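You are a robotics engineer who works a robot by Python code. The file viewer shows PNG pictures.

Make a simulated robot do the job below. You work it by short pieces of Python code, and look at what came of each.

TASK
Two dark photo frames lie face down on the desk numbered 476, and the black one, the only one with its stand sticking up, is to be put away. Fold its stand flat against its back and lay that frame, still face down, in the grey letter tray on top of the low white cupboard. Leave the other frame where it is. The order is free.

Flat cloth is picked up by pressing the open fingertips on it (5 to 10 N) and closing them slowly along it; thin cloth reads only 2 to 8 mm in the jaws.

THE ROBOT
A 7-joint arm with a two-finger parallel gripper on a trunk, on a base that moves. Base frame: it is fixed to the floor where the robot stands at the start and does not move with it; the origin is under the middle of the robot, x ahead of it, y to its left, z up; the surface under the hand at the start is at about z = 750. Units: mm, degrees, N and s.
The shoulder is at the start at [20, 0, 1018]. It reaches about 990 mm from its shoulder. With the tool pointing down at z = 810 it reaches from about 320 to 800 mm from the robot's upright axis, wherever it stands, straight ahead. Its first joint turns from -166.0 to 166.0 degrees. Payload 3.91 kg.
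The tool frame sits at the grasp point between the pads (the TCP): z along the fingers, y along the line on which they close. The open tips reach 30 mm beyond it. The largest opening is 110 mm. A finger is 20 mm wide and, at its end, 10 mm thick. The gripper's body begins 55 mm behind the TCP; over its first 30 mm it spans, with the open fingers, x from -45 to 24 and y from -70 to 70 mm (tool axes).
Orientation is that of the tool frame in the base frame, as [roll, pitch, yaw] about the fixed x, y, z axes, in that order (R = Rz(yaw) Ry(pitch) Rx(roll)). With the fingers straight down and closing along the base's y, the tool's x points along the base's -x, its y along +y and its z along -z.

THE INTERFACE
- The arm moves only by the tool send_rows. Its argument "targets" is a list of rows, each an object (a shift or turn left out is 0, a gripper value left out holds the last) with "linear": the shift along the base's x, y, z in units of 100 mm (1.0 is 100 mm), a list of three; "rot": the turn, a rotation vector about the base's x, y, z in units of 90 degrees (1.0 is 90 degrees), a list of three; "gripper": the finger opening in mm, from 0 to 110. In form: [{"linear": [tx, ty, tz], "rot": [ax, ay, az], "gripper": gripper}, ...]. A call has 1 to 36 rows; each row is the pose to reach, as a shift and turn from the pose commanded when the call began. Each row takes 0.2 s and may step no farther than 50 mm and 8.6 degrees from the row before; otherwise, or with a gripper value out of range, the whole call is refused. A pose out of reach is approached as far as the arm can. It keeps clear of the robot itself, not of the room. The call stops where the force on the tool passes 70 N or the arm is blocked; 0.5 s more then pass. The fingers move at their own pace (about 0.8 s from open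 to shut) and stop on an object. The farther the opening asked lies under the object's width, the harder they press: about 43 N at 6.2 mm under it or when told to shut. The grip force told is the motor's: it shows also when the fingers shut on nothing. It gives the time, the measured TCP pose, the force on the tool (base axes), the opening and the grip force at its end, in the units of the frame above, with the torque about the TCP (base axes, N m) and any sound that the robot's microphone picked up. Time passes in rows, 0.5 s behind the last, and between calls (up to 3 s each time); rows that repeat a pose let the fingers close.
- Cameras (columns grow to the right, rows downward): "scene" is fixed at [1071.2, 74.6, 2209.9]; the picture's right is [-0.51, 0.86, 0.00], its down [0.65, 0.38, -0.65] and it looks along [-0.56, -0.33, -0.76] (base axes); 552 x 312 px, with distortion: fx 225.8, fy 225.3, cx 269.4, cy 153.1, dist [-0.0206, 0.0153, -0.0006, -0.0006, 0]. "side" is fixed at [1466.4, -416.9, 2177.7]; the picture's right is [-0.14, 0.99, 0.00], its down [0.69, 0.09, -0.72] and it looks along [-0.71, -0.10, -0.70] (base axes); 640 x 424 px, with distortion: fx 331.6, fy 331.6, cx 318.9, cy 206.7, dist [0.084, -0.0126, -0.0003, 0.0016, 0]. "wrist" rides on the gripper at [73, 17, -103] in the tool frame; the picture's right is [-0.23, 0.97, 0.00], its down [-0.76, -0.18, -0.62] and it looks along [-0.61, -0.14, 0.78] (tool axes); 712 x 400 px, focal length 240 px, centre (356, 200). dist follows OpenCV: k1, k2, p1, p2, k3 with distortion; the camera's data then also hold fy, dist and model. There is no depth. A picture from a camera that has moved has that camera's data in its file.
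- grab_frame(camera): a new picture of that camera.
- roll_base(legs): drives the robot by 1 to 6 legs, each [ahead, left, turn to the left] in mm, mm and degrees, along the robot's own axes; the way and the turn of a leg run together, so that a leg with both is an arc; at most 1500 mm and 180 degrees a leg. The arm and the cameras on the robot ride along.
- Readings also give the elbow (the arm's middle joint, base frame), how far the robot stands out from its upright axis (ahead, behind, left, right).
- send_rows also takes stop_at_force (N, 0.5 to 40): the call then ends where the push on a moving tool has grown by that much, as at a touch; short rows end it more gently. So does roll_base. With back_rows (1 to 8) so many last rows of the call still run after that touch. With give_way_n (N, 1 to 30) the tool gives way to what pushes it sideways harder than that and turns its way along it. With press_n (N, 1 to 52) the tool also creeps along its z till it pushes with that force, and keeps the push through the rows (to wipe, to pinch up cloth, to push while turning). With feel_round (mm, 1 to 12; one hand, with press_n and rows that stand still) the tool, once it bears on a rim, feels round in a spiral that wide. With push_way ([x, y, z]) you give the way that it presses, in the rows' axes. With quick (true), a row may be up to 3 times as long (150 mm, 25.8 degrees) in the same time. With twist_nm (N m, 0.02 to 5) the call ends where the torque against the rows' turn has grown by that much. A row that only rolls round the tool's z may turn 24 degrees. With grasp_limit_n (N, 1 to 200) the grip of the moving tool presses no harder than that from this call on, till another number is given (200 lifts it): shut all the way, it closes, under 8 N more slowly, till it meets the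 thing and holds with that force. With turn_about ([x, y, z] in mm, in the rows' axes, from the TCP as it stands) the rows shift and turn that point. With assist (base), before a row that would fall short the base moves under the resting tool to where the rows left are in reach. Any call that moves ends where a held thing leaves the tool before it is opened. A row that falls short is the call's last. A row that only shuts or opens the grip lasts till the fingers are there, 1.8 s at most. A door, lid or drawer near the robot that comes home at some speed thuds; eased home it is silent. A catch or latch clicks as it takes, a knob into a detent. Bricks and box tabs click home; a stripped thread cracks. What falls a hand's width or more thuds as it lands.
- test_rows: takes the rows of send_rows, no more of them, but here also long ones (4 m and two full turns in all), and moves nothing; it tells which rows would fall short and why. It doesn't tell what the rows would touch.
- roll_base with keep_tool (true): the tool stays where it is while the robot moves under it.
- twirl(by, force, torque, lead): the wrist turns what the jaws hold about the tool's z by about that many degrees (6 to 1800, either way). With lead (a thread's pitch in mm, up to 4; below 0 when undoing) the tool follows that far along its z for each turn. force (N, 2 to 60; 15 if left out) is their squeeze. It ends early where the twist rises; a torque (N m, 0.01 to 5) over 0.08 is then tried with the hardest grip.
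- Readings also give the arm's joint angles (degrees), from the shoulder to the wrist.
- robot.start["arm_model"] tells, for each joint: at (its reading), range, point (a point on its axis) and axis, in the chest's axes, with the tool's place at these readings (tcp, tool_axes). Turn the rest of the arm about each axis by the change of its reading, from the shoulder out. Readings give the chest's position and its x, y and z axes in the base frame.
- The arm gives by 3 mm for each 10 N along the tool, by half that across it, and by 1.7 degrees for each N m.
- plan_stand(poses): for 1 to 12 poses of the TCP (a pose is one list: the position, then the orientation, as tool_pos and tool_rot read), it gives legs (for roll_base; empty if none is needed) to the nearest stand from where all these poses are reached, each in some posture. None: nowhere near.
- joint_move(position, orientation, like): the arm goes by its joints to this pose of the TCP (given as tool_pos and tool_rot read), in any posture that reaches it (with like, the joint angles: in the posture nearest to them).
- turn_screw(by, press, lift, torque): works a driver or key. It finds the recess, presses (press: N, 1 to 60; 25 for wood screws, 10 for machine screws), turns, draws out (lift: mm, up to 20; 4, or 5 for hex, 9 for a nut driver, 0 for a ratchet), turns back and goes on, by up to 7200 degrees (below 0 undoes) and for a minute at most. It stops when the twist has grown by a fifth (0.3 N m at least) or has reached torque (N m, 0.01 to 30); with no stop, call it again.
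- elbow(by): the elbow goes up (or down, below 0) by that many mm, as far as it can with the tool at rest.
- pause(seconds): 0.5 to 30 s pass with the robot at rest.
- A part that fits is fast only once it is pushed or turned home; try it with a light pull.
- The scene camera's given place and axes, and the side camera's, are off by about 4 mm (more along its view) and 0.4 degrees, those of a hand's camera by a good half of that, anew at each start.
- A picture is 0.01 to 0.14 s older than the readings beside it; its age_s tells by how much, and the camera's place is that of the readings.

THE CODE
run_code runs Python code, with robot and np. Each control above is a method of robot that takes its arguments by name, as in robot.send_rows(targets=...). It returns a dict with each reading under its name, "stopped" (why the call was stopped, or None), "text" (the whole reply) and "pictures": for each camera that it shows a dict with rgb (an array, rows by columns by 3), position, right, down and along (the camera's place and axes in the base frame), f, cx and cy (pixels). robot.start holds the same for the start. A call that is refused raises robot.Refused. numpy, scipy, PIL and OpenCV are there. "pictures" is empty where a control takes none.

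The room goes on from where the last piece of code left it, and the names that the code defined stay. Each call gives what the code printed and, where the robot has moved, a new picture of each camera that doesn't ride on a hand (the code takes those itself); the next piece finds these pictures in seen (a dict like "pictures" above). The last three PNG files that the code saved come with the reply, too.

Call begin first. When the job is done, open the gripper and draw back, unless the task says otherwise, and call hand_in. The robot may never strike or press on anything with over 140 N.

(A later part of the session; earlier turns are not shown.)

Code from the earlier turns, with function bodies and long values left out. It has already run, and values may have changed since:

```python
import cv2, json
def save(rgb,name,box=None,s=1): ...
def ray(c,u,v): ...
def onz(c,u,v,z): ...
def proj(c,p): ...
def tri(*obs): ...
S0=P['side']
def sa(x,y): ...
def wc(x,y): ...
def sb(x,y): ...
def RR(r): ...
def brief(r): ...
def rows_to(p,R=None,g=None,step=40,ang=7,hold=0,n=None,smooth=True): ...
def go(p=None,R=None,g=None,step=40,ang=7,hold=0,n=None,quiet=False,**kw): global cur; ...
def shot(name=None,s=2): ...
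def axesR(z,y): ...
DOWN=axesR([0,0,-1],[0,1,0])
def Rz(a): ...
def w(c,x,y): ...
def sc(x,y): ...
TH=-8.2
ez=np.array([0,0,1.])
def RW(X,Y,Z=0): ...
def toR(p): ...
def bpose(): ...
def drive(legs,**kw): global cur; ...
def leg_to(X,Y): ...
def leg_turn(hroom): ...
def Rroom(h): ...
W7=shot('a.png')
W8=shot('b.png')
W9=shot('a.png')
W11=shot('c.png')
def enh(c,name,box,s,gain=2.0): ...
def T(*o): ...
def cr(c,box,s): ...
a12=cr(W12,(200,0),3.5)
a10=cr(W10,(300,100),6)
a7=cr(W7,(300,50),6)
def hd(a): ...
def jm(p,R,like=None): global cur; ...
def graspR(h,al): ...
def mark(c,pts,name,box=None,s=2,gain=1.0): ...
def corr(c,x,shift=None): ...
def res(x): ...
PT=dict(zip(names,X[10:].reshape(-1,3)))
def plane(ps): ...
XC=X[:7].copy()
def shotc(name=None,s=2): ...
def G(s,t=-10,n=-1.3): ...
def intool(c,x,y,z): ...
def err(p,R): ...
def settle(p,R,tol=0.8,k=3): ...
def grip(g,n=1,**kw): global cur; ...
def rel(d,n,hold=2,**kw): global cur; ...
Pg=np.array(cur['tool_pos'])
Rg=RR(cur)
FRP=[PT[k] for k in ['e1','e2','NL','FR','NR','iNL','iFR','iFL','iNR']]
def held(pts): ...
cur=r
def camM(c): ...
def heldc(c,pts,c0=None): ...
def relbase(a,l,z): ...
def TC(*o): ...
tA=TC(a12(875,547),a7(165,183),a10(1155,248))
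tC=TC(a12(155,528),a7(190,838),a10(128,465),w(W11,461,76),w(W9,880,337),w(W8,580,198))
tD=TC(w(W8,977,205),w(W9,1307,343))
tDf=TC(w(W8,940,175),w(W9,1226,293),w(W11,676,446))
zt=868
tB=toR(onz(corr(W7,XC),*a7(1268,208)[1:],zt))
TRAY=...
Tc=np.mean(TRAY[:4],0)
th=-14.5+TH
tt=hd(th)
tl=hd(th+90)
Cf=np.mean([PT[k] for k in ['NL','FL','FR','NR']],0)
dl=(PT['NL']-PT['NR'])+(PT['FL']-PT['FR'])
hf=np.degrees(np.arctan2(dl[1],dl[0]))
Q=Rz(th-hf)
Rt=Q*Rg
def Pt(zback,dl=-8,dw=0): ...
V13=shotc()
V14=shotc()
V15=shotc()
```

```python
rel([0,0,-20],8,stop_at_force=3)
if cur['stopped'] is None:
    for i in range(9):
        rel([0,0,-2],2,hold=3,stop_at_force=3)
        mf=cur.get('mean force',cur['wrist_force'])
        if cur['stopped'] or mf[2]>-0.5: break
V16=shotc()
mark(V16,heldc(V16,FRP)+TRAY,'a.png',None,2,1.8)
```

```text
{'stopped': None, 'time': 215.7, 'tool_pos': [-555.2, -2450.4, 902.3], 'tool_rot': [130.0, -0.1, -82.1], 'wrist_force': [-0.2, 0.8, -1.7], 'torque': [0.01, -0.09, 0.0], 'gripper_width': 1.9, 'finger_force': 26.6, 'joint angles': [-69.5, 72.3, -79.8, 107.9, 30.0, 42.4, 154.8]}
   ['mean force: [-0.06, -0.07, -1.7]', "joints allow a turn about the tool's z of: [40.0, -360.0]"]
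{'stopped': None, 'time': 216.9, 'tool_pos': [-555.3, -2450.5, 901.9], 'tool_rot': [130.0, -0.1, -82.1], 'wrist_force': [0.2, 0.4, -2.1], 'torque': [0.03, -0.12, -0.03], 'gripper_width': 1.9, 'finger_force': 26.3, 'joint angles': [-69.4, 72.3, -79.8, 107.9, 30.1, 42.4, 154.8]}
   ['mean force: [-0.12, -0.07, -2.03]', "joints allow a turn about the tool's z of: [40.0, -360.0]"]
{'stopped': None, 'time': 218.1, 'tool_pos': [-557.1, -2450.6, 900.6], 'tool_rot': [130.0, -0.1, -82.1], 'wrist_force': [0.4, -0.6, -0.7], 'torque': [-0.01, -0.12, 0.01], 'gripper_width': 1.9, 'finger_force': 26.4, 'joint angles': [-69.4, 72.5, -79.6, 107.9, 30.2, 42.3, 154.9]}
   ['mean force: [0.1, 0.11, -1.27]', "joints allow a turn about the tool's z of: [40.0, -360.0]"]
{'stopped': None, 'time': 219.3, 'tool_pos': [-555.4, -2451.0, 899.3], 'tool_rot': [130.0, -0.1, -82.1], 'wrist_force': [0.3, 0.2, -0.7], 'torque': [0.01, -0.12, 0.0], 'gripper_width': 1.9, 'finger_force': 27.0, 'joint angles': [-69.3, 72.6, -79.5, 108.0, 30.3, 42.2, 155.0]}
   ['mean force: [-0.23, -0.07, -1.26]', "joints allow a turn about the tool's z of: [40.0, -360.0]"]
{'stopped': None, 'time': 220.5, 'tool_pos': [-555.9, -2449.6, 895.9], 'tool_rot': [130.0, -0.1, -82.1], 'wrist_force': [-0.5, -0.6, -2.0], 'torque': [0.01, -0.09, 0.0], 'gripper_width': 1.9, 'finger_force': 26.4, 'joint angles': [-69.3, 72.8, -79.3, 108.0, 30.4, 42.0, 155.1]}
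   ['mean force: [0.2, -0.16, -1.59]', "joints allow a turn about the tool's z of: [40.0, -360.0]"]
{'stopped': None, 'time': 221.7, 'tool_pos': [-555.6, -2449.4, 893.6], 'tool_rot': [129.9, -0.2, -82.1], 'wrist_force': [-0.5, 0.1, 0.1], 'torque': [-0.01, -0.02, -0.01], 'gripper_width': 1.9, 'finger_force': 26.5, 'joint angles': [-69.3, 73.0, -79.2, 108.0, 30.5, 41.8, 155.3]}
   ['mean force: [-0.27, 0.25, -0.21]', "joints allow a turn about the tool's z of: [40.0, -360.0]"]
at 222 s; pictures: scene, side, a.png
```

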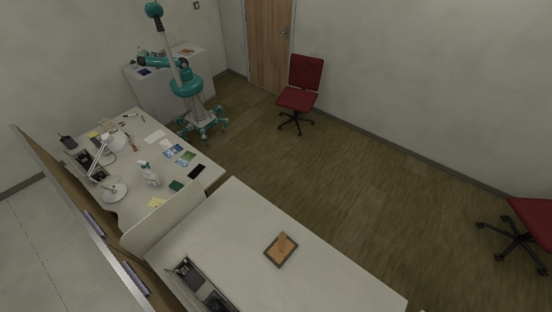

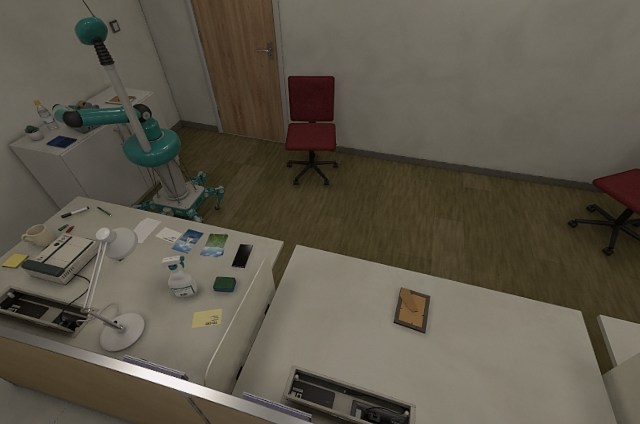

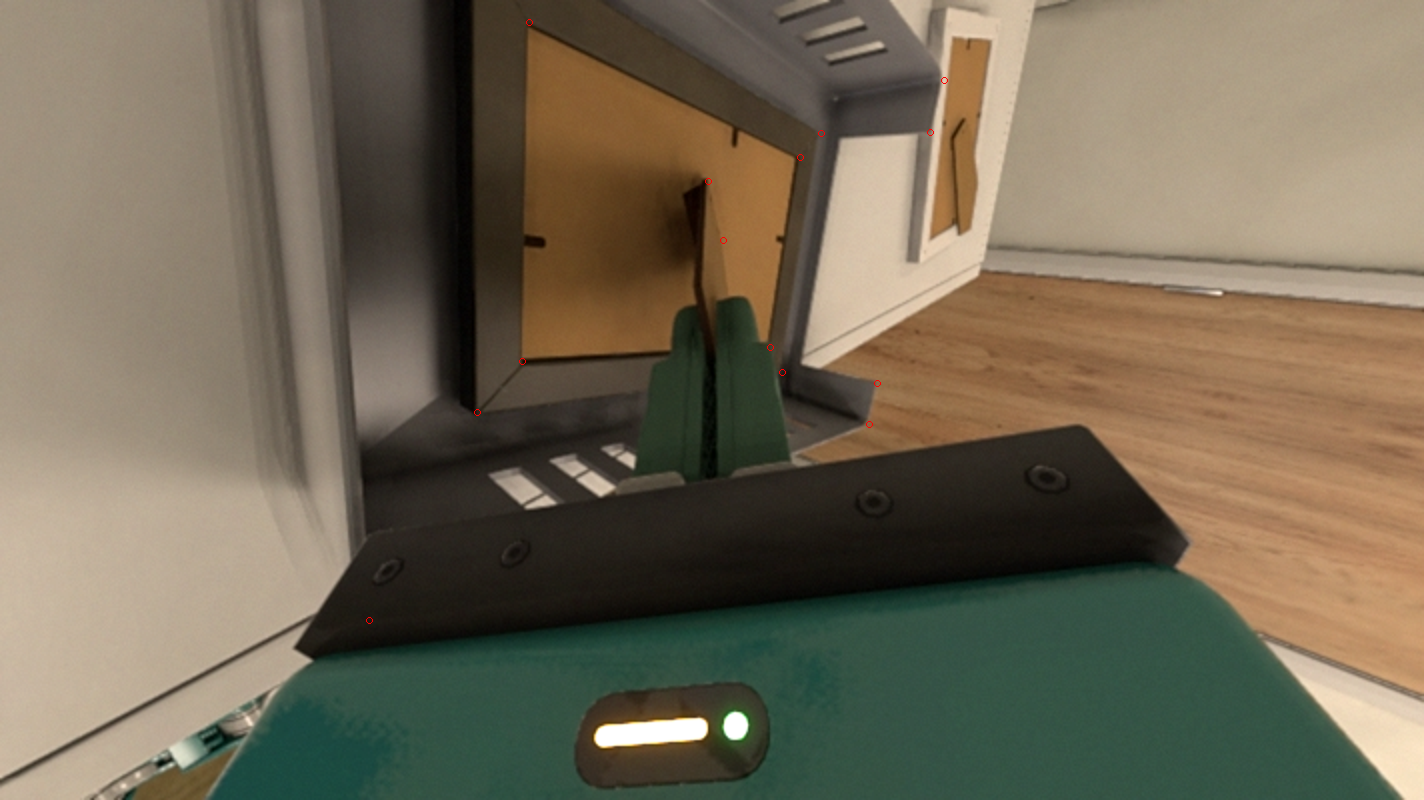

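```python
Pp=np.array(cur['tool_pos']);Rp=RR(cur)
PT2=dict(zip(PT,heldc(V16,list(PT.values()))))
for k in ['NL','FL','FR','NR','e1','e2','tip']: print(k,toR(PT2[k]))
grip(10,3)
grip(26,3)
zt_=Rp.apply([0,0,1])
rel(-zt_*60,8)
V17=shotc()
mark(V17,list(PT2.values())+TRAY,'a.png',None,2,1.8)
```

```text
NL [ -166.09 -2486.18   814.81]
FL [ -199.84 -2617.9    815.37]
FR [ -380.12 -2571.08   816.61]
NR [ -346.08 -2439.22   816.23]
e1 [ -291.92 -2525.8    818.09]
e2 [ -284.81 -2551.27   816.86]
tip [ -197.39 -2495.31   899.47]
{'stopped': None, 'time': 222.7, 'tool_pos': [-555.6, -2449.4, 893.6], 'tool_rot': [129.9, -0.2, -82.1], 'wrist_force': [-0.1, 0.4, 0.9], 'torque': [0.01, 0.02, -0.03], 'gripper_width': 9.4, 'finger_force': 0.1, 'joint angles': [-69.3, 73.0, -79.2, 108.0, 30.5, 41.8, 155.3]}
   ['mean force: [-0.16, -0.12, 0.01]', "joints allow a turn about the tool's z of: [40.0, -360.0]"]
{'stopped': None, 'time': 223.7, 'tool_pos': [-555.6, -2449.4, 893.6], 'tool_rot': [129.9, -0.2, -82.1], 'wrist_force': [0.3, -0.1, 0.5], 'torque': [0.0, 0.01, 0.0], 'gripper_width': 26.7, 'finger_force': 0.1, 'joint angles': [-69.3, 73.0, -79.2, 108.0, 30.5, 41.8, 155.3]}
   ['mean force: [0.13, -0.31, -0.23]', "joints allow a turn about the tool's z of: [40.0, -360.0]"]
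{'stopped': None, 'time': 225.8, 'tool_pos': [-511.8, -2444.8, 932.0], 'tool_rot': [129.9, -0.2, -82.1], 'wrist_force': [0.3, 0.5, 1.1], 'torque': [-0.01, -0.02, 0.02], 'gripper_width': 26.7, 'finger_force': 0.1, 'joint angles': [-75.2, 71.7, -83.4, 107.4, 28.2, 48.4, 156.9]}
   ['mean force: [0.04, 0.3, 0.34]', "joints allow a turn about the tool's z of: [40.0, -360.0]"]
at 226 s; pictures: scene, side, a.png
```

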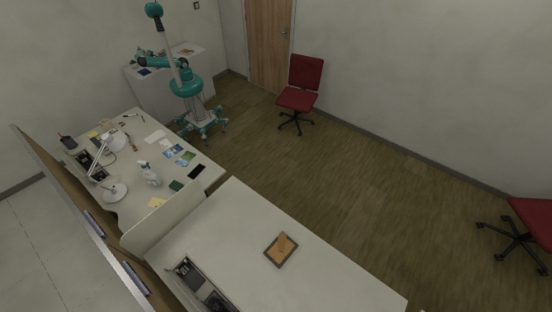

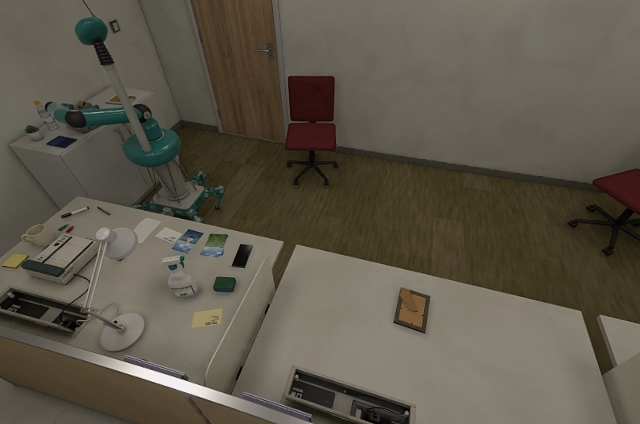

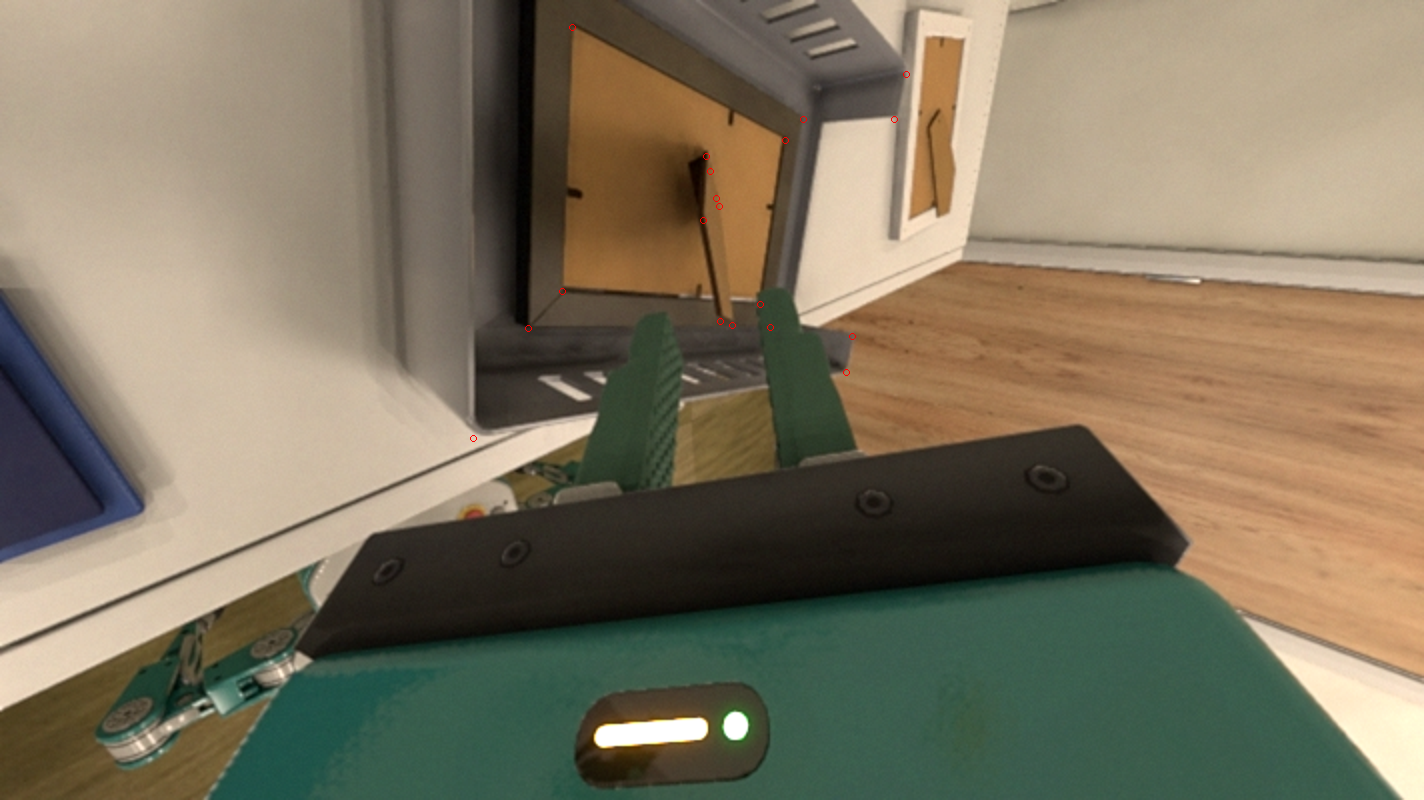

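```python
rel([0,0,70],3,hold=0)
go(RW(-190,-2400,1150),Rp,hold=2,g=0)
H2=(PT2['e1']+PT2['e2'])/2
h2=136.6+np.degrees((Rp*Rg.inv()).as_rotvec()[2]);u2=hd(h2);v2=hd(h2-90)
print(h2-TH,toR(H2))
RF=Rz(h2-90)*DOWN
jm(RW(-200,-2380,1150),RF,like=[0,0,0,100,0,78,0])
def FP(thd,s=85,t=-8):
    a=np.radians(thd);return H2+s*(u2*np.cos(a)+ez*np.sin(a))+v2*t-u2*8+ez*30
go(FP(40)+ez*70,RF,hold=2)
V18=shotc()
mark(V18,list(PT2.values())+TRAY,'a.png',None,2,1.8)
```

```text
{'stopped': None, 'time': 226.9, 'tool_pos': [-508.8, -2446.8, 1000.1], 'tool_rot': [129.9, -0.2, -82.2], 'wrist_force': [-0.3, 0.0, 0.8], 'torque': [-0.01, 0.02, -0.02], 'gripper_width': 26.7, 'finger_force': 0.0, 'joint angles': [-76.2, 67.7, -89.3, 105.0, 24.7, 53.5, 154.1]}
   ["joints allow a turn about the tool's z of: [40.0, -360.0]"]
{'stopped': None, 'time': 228.5, 'tool_pos': [-531.0, -2345.9, 1151.1], 'tool_rot': [130.1, -0.1, -82.1], 'wrist_force': [0.5, 0.0, -0.4], 'torque': [0.01, 0.03, -0.01], 'gripper_width': 0.0, 'finger_force': 0.7, 'joint angles': [-90.1, 57.7, -110.3, 112.5, 14.3, 59.8, 144.0]}
   ['mean force: [0.04, 0.66, -0.14]', "joints allow a turn about the tool's z of: [70.0, -60.0]"]
15.89945962544125 [ -288.36 -2538.53   817.48]
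{'stopped': None, 'time': 233.4, 'tool_pos': [-537.7, -2325.9, 1150.1], 'tool_rot': [179.9, 0.1, 97.8], 'wrist_force': [-0.9, -0.4, 0.4], 'torque': [0.03, 0.03, 0.01], 'gripper_width': 0.0, 'finger_force': 0.0, 'joint angles': [-14.8, -2.5, -16.4, 104.3, -0.6, 78.1, -17.0]}
{'stopped': None, 'time': 235.3, 'tool_pos': [-588.7, -2459.1, 973.3], 'tool_rot': [-179.8, 0.0, 97.6], 'wrist_force': [0.3, -0.3, -0.6], 'torque': [-0.04, -0.01, 0.0], 'gripper_width': 0.0, 'finger_force': 0.2, 'joint angles': [-6.1, 25.7, -14.0, 94.8, 6.7, 60.3, -25.4]}
   ['mean force: [-0.37, -0.33, -0.46]', "joints allow a turn about the tool's z of: [230.0, -160.0]"]
at 235 s; pictures: scene, side, a.png
```

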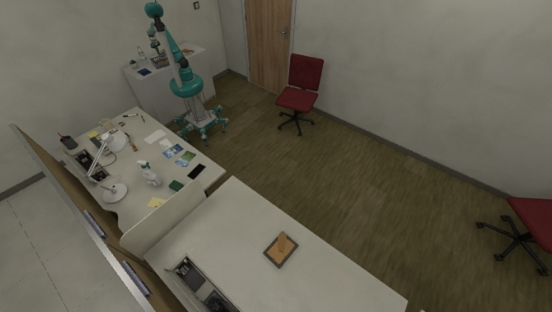

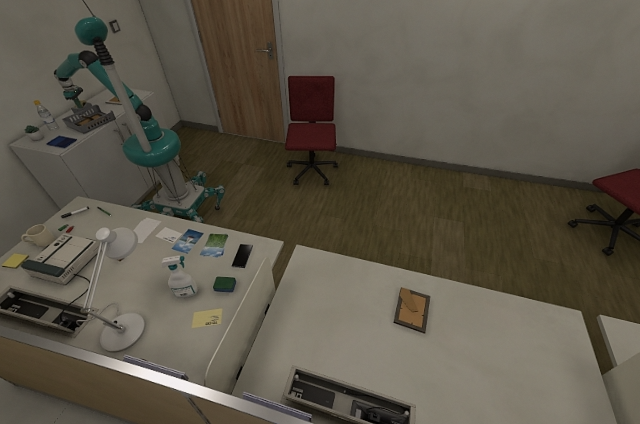

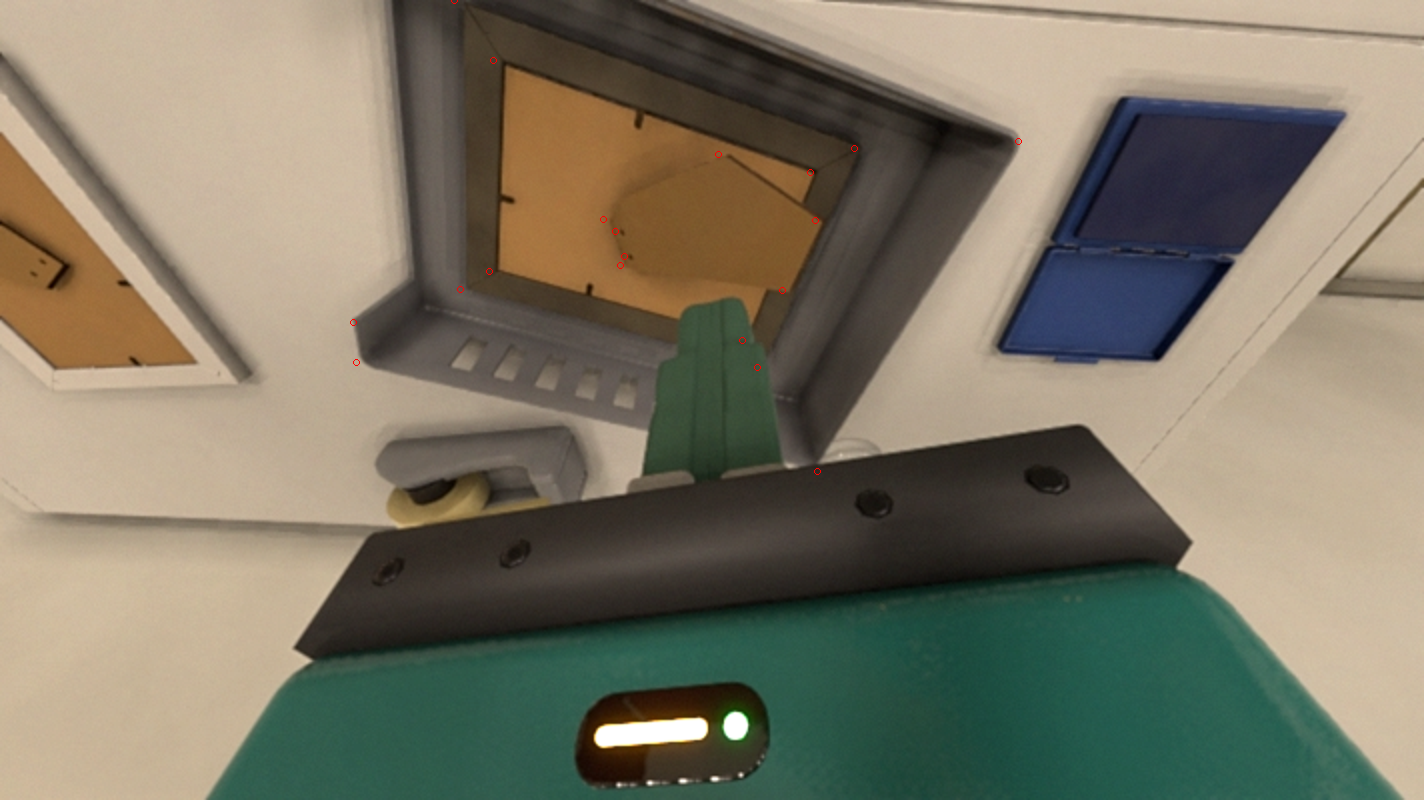

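```python
def path(ps,hold=2,**kw):
    global cur
    p0=np.array(cur['tool_pos'])
    rows=[{'linear':list(map(float,(p-p0)/100))} for p in list(ps)+[ps[-1]]*hold]
    cur=robot.send_rows(targets=rows,**kw);brief(cur);return cur
go(FP(40)+ez*12,RF,hold=2,n=5)
path([FP(a) for a in np.arange(44,19,-2)],stop_at_force=5)
V19=shotc()
mark(V19,[PT2[k] for k in ['NL','FL','FR','NR','e1','e2']]+TRAY,'a.png',None,2,1.8)
```

```text
{'stopped': None, 'time': 236.7, 'tool_pos': [-593.3, -2453.5, 910.7], 'tool_rot': [-179.8, 0.1, 97.6], 'wrist_force': [0.4, -0.9, 0.9], 'torque': [-0.05, 0.0, -0.04], 'gripper_width': 0.0, 'finger_force': 0.6, 'joint angles': [-4.8, 29.8, -13.1, 98.5, 7.9, 52.6, -26.9]}
   ['mean force: [0.32, -0.24, -0.08]', "joints allow a turn about the tool's z of: [240.0, -190.0]"]
{'stopped': None, 'time': 239.9, 'tool_pos': [-578.3, -2454.0, 877.4], 'tool_rot': [179.8, -0.2, 97.6], 'wrist_force': [0.2, 0.2, -0.4], 'torque': [-0.02, 0.01, 0.0], 'gripper_width': 0.0, 'finger_force': 0.7, 'joint angles': [-5.5, 32.1, -12.1, 100.3, 8.7, 48.8, -26.0]}
   ['mean force: [0.66, 0.21, 0.2]', "joints allow a turn about the tool's z of: [230.0, -190.0]"]
at 240 s; pictures: scene, side, a.png
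```

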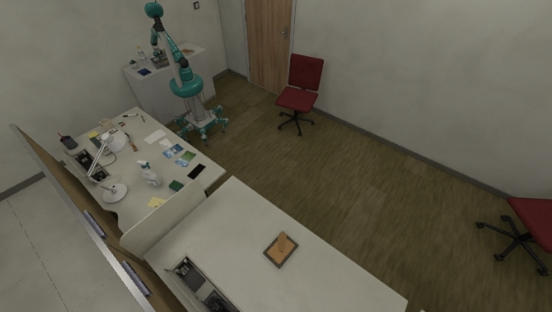

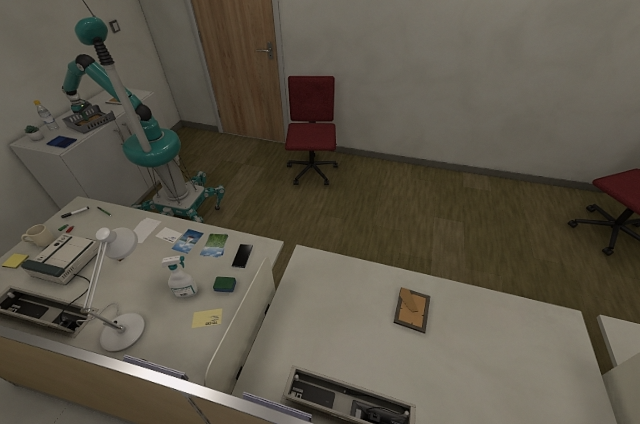

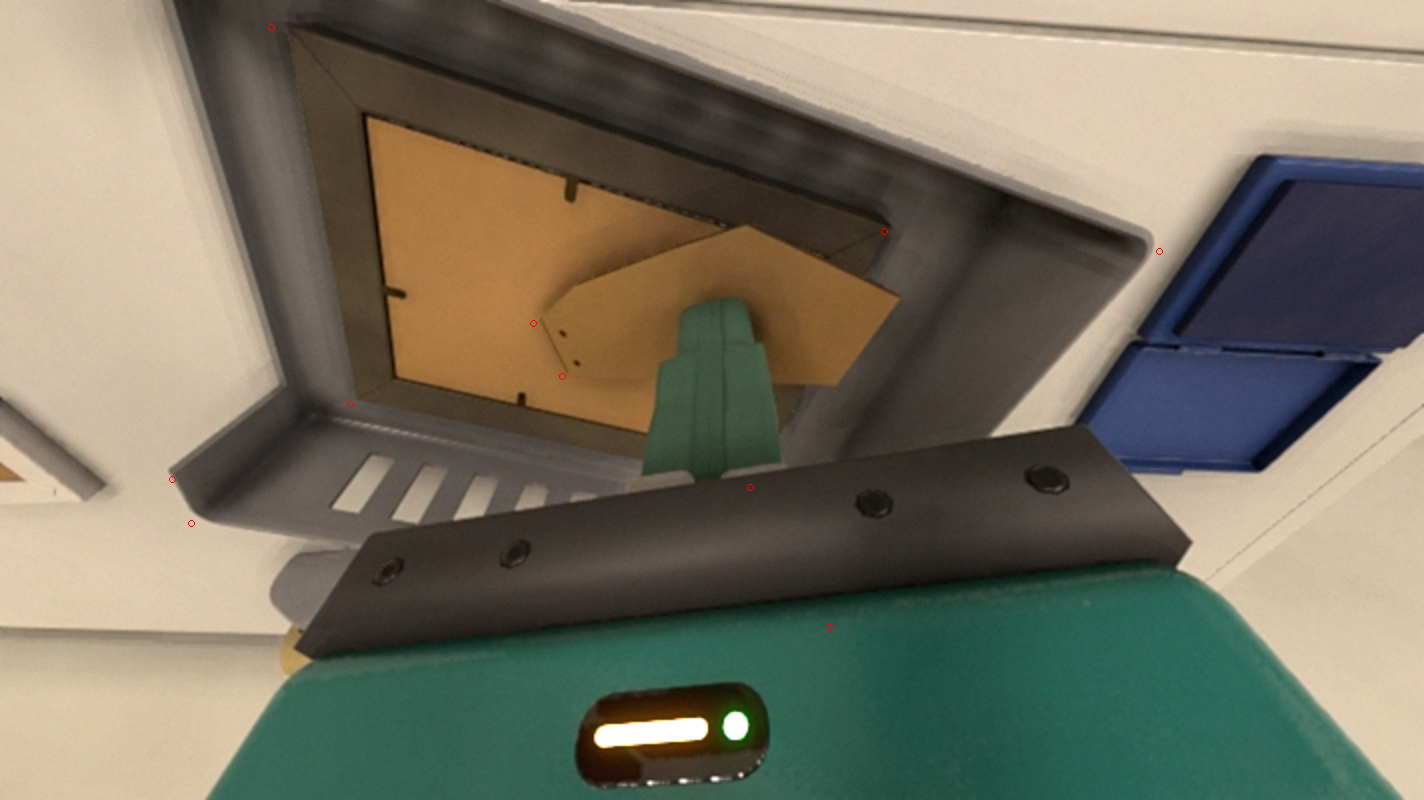

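```python
path([FP(a) for a in np.r_[np.arange(18,5,-2),np.arange(5,-5,-0.7)]],stop_at_force=4)
r=robot.pause(seconds=0.6);cur=r;brief(r)
V20=shotc()
mark(V20,[PT2[k] for k in ['NL','FL','FR','NR','e1','e2']]+TRAY,'a.png',None,2,1.8)
```

```text
{'stopped': "stopped in row 18: the force on the tool changed by as much as was asked; the commanded pose now lies on the row's line, as far along as the tool got", 'time': 244.1, 'tool_pos': [-573.0, -2452.9, 849.4], 'tool_rot': [179.7, -0.2, 97.6], 'wrist_force': [-0.2, -0.4, 0.0], 'torque': [-0.02, -0.03, 0.02], 'gripper_width': 0.0, 'finger_force': 0.4, 'joint angles': [-5.5, 34.5, -11.4, 101.1, 9.2, 45.6, -25.9]}
   ["joints allow a turn about the tool's z of: [230.0, -200.0]", 'heard: thud', "stopped in row 18: the force on the tool changed by as much as was asked; the commanded pose now lies on the row's line, as far along as the tool got"]
{'stopped': None, 'time': 244.7, 'tool_pos': [-573.1, -2452.9, 849.4], 'tool_rot': [179.7, -0.2, 97.6], 'wrist_force': [-0.5, -0.1, 0.2], 'torque': [0.01, -0.01, 0.0], 'gripper_width': 0.0, 'finger_force': 1.1, 'joint angles': [-5.5, 34.5, -11.4, 101.1, 9.2, 45.6, -25.9]}
   ['mean force: [0.38, 0.05, 0.47]']
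at 245 s; pictures: scene, side, a.png
```

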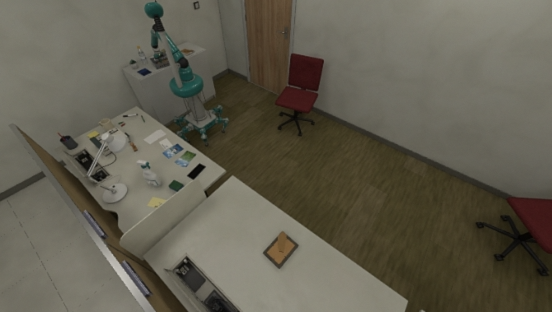

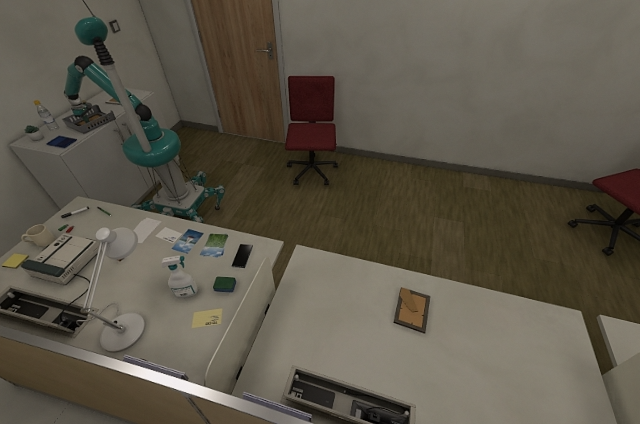

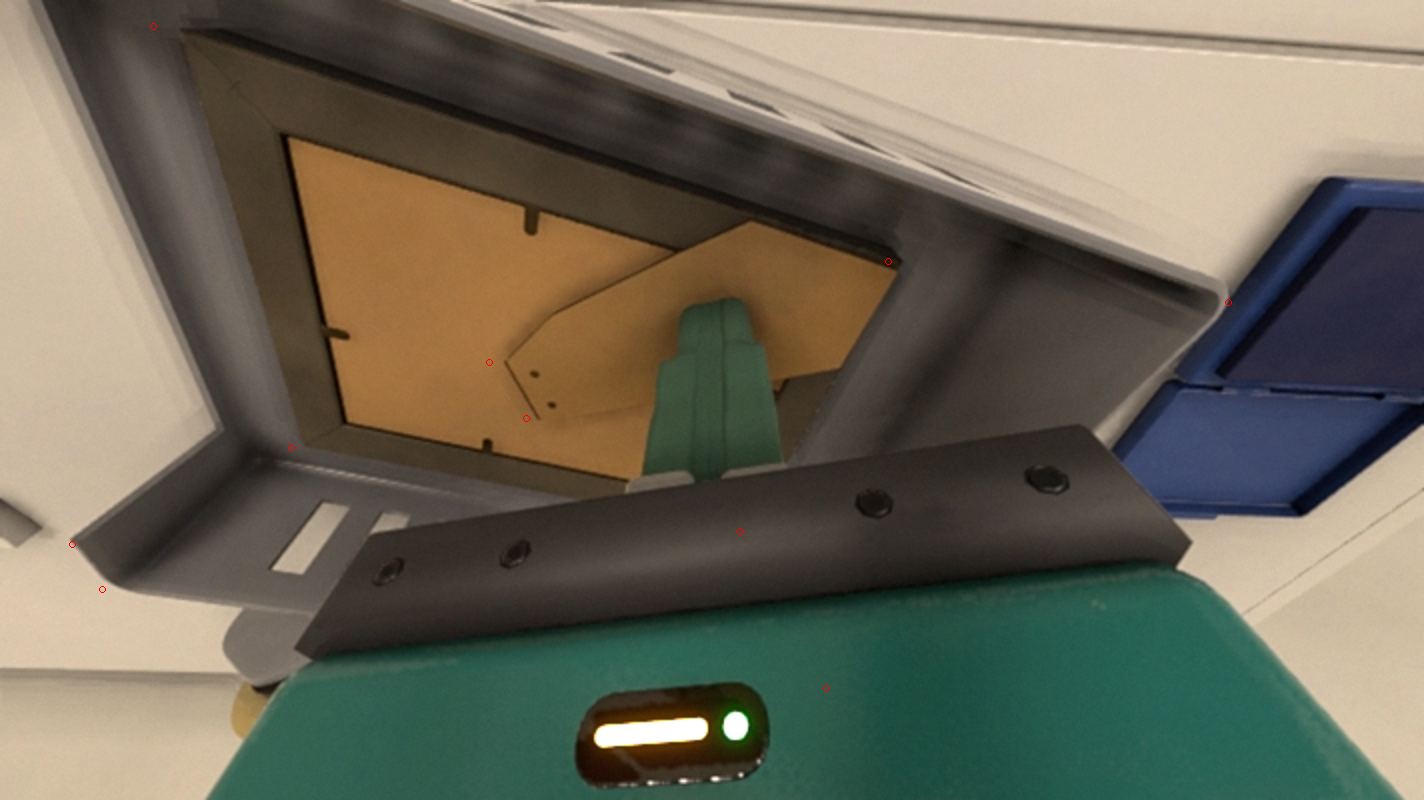

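```python
cur=robot.send_rows(targets=[{'linear':[0,0,0]}]*8,press_n=3);brief(cur)
rel([0,0,40],5)
go(FP(0)+ez*130-u2*30+hd(h2+90)*25,RF,hold=2,g=100)
V21=shotc()
mark(V21,[],'a.png',None,2,1.8)
go(RW(-280,-2430,1120),Rroom(-90),hold=2)
V22=shotc()
mark(V22,TRAY,'b.png',None,2,1.5)
```

```text
{'stopped': None, 'time': 246.4, 'tool_pos': [-573.1, -2453.0, 849.3], 'tool_rot': [179.8, -0.2, 97.6], 'wrist_force': [-0.1, 0.7, 3.1], 'torque': [0.01, -0.02, -0.02], 'gripper_width': 0.0, 'finger_force': 0.5, 'joint angles': [-5.5, 34.5, -11.3, 101.1, 9.2, 45.5, -25.9]}
   ['mean force: [0.2, 0.68, 2.72]', "joints allow a turn about the tool's z of: [230.0, -200.0]"]
{'stopped': None, 'time': 247.9, 'tool_pos': [-572.2, -2452.8, 889.4], 'tool_rot': [179.8, -0.2, 97.5], 'wrist_force': [0.5, 0.2, -0.7], 'torque': [-0.03, 0.0, 0.01], 'gripper_width': 0.0, 'finger_force': 0.1, 'joint angles': [-6.0, 30.9, -11.9, 100.5, 8.1, 49.8, -25.0]}
   ['mean force: [0.0, 0.25, 0.04]', "joints allow a turn about the tool's z of: [230.0, -200.0]"]
{'stopped': None, 'time': 249.1, 'tool_pos': [-607.2, -2434.0, 975.2], 'tool_rot': [-180.0, 0.1, 98.0], 'wrist_force': [-0.3, 0.7, -0.5], 'torque': [0.02, 0.01, 0.03], 'gripper_width': 99.9, 'finger_force': 0.0, 'joint angles': [-3.5, 22.7, -13.4, 99.1, 5.9, 58.7, -27.7]}
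   ['mean force: [-0.14, 0.45, 0.17]', "joints allow a turn about the tool's z of: [240.0, -160.0]"]
{'stopped': None, 'time': 250.8, 'tool_pos': [-625.9, -2364.9, 1121.3], 'tool_rot': [-179.9, -0.1, 81.9], 'wrist_force': [0.8, -0.7, 0.3], 'torque': [-0.03, -0.02, 0.0], 'gripper_width': 99.9, 'finger_force': 0.0, 'joint angles': [-4.1, 7.5, -17.1, 97.5, 2.2, 75.4, -13.3]}
   ['mean force: [-0.1, 0.46, 0.58]', "joints allow a turn about the tool's z of: [190.0, -160.0]"]
at 251 s; pictures: scene, side, a.png, b.png
```

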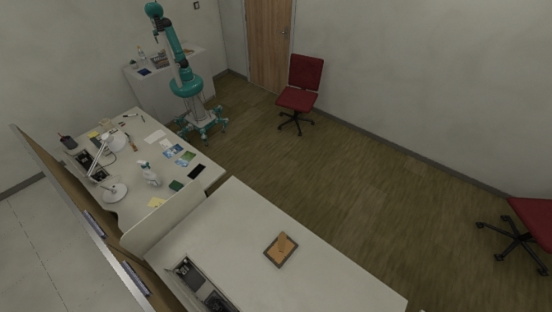

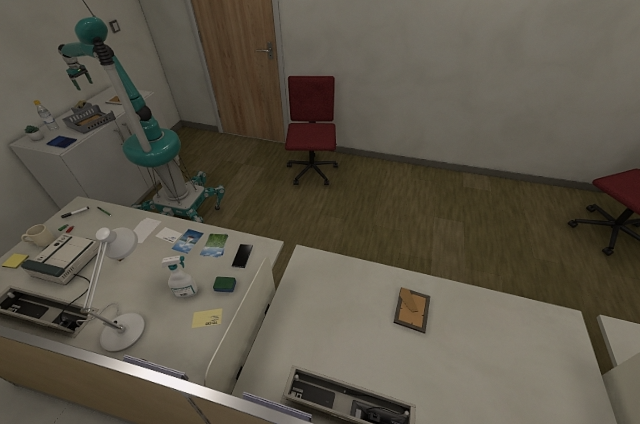

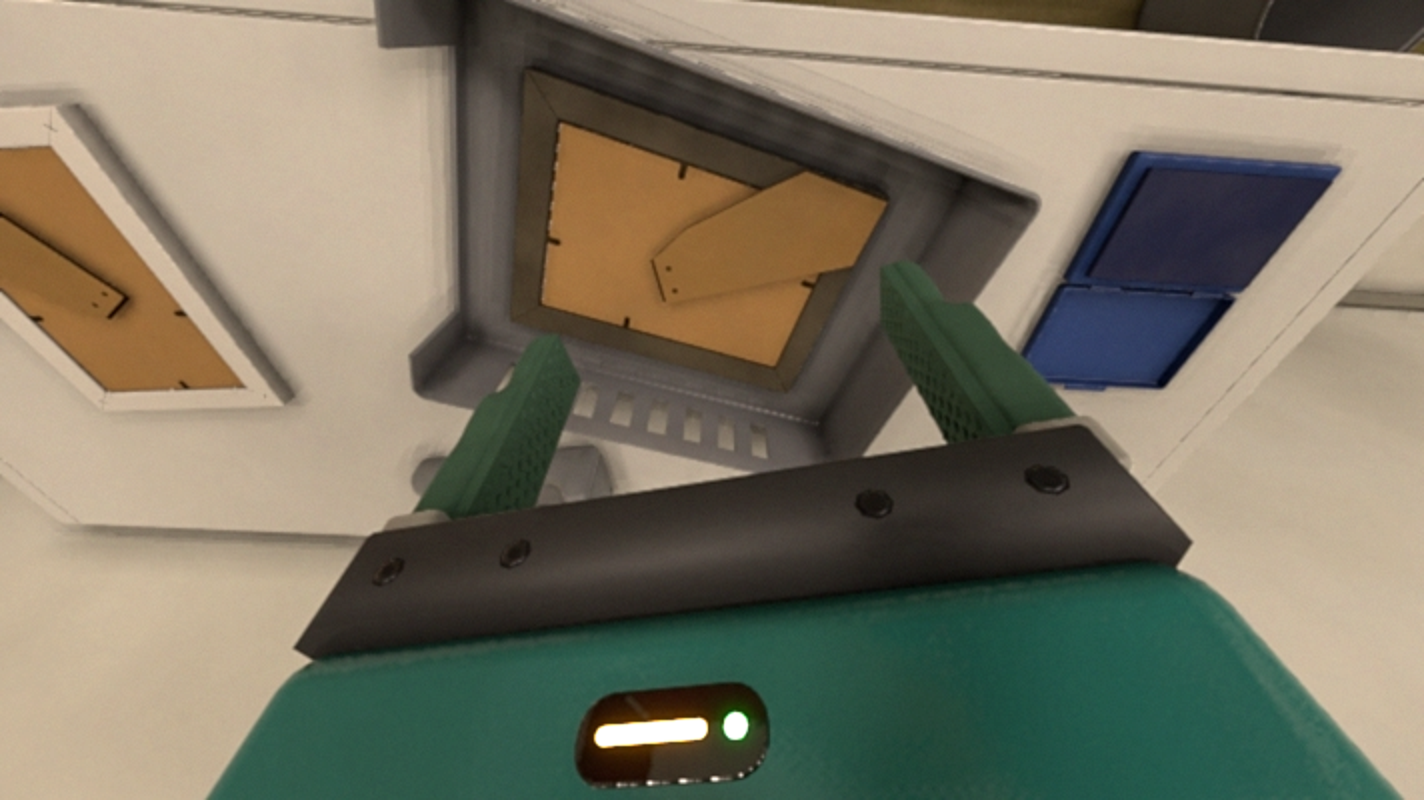

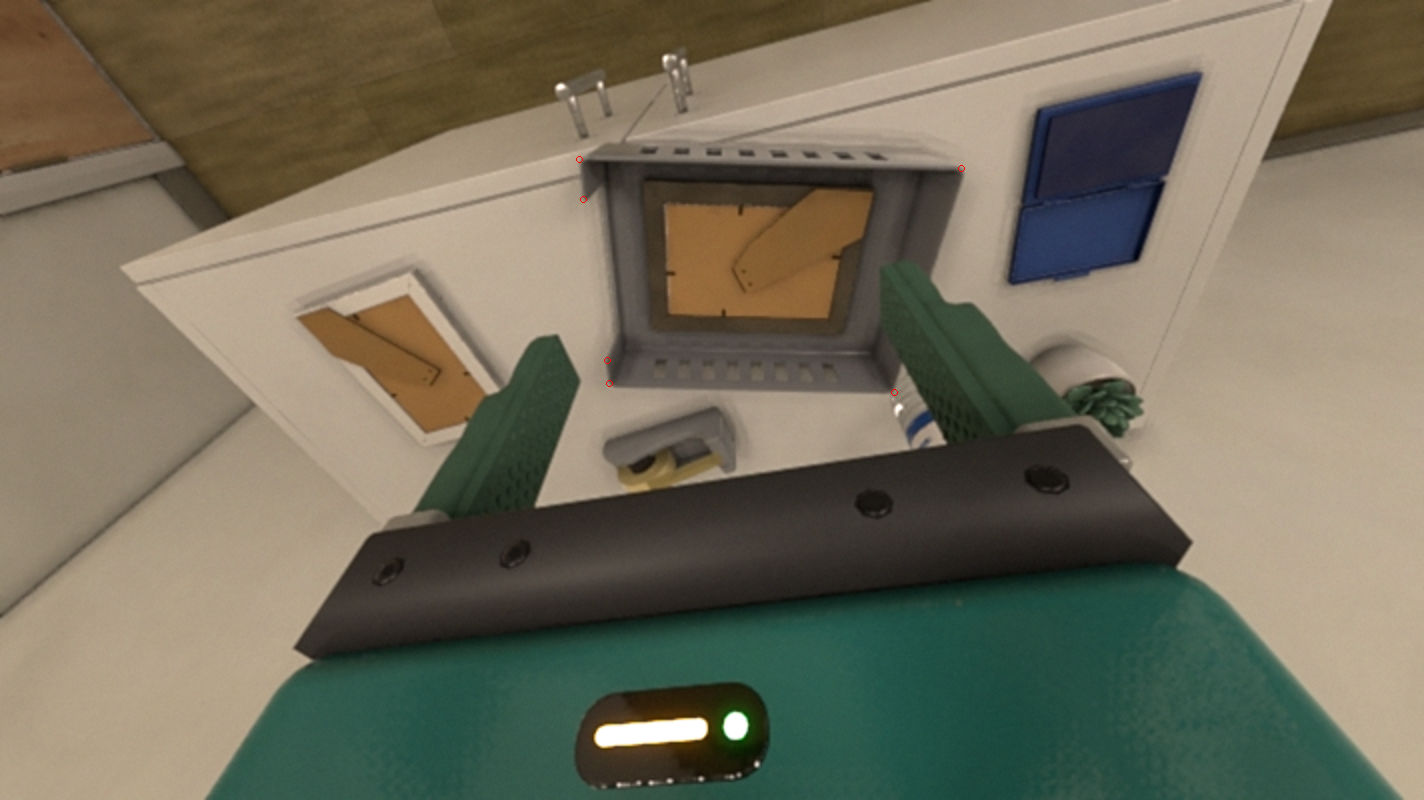

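```python
cur=robot.pause(seconds=4)
V23=shotc()
print('change after waiting',np.abs(cv2.GaussianBlur(V23['rgb'].astype(np.float32),(0,0),1.2)-cv2.GaussianBlur(V22['rgb'].astype(np.float32),(0,0),1.2))[80:175,310:450].max())
mark(V23,[],'c.png',(280,60,500,210),5,1.6)
go(relbase(390,0,1150),Rroom(-90),g=110,hold=2)
drive([leg_to(-190,-1650)])
S=robot.grab_frame(camera='side')['pictures']['side']
save(np.hstack([S0['rgb'][70:230,0:200],S['rgb'][70:230,0:200]]),'a.png',None,3.5)
save(np.hstack([S0['rgb'][260:360,370:510],S['rgb'][260:360,370:510]]),'b.png',None,5)
```

```text
change after waiting 6.898281
{'stopped': None, 'time': 256.2, 'tool_pos': [-511.3, -2277.0, 1152.3], 'tool_rot': [-179.9, 0.0, 81.5], 'wrist_force': [0.5, 0.4, -0.2], 'torque': [0.01, -0.01, -0.02], 'gripper_width': 109.6, 'finger_force': 0.0, 'joint angles': [-11.1, -10.6, -9.1, 111.9, -1.8, 78.6, 3.1]}
   ['mean force: [0.56, 0.7, 0.09]', "joints allow a turn about the tool's z of: [170.0, -180.0]"]
{'stopped': None, 'time': 260.9, 'tool_pos': [-473.2, -2001.3, 1151.9], 'tool_rot': [-179.9, -0.1, 81.4], 'wrist_force': [0.5, 0.1, -0.3], 'torque': [0.04, 0.0, 0.01], 'gripper_width': 109.6, 'finger_force': 0.1, 'joint angles': [-11.1, -10.5, -9.2, 111.9, -1.8, 78.6, 3.0]}
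base [ -426.7 -1614.1   -97.8] room [ -192.12 -1658.46] -89.6 out [436.0, 322.0, 372.0, 372.0]
at 261 s; pictures: scene, side, c.png, a.png, b.png
```

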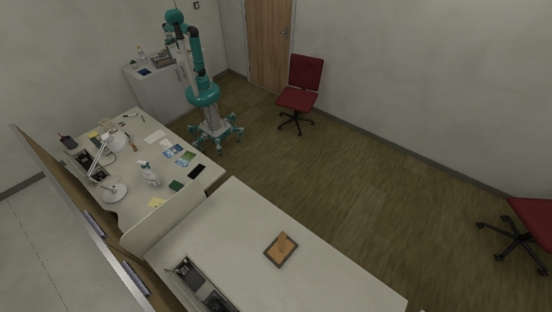

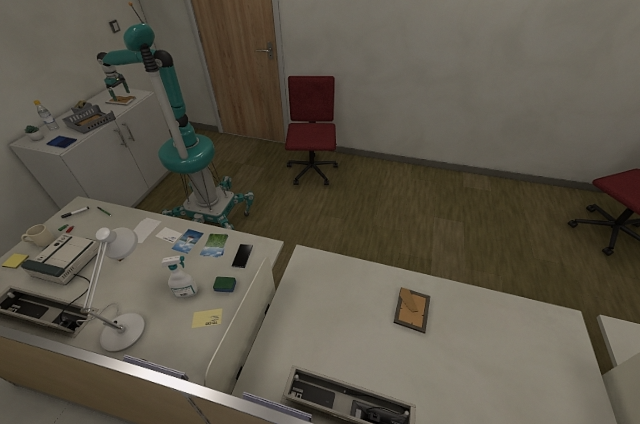

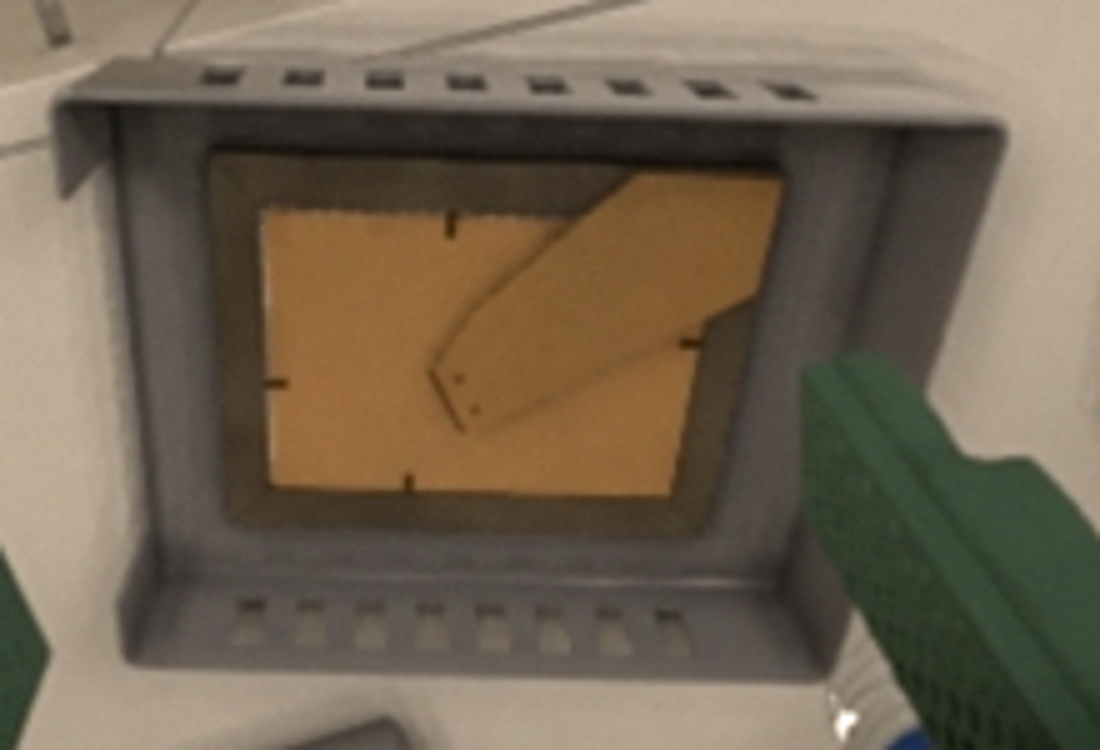

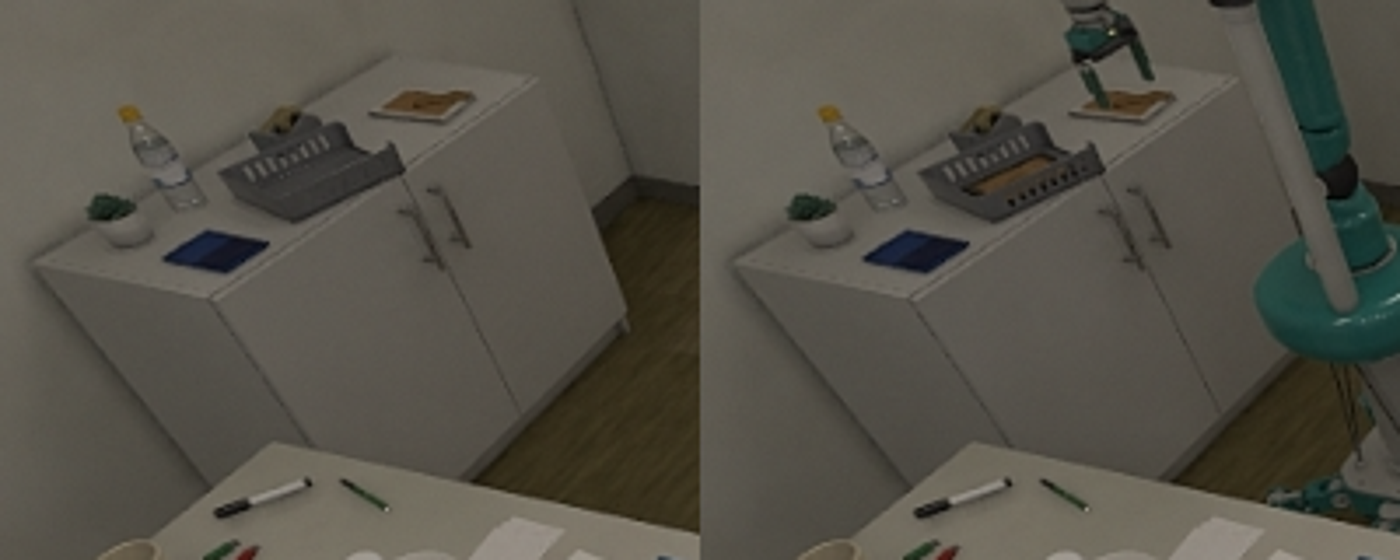

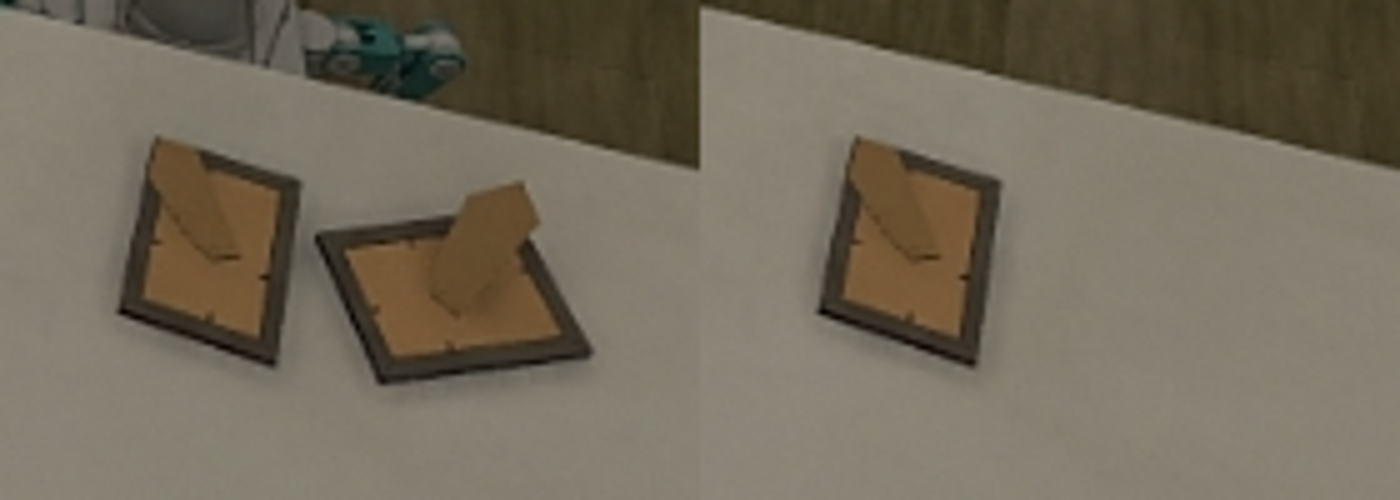

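Request:
hand_in()

```text
Handed in.
```

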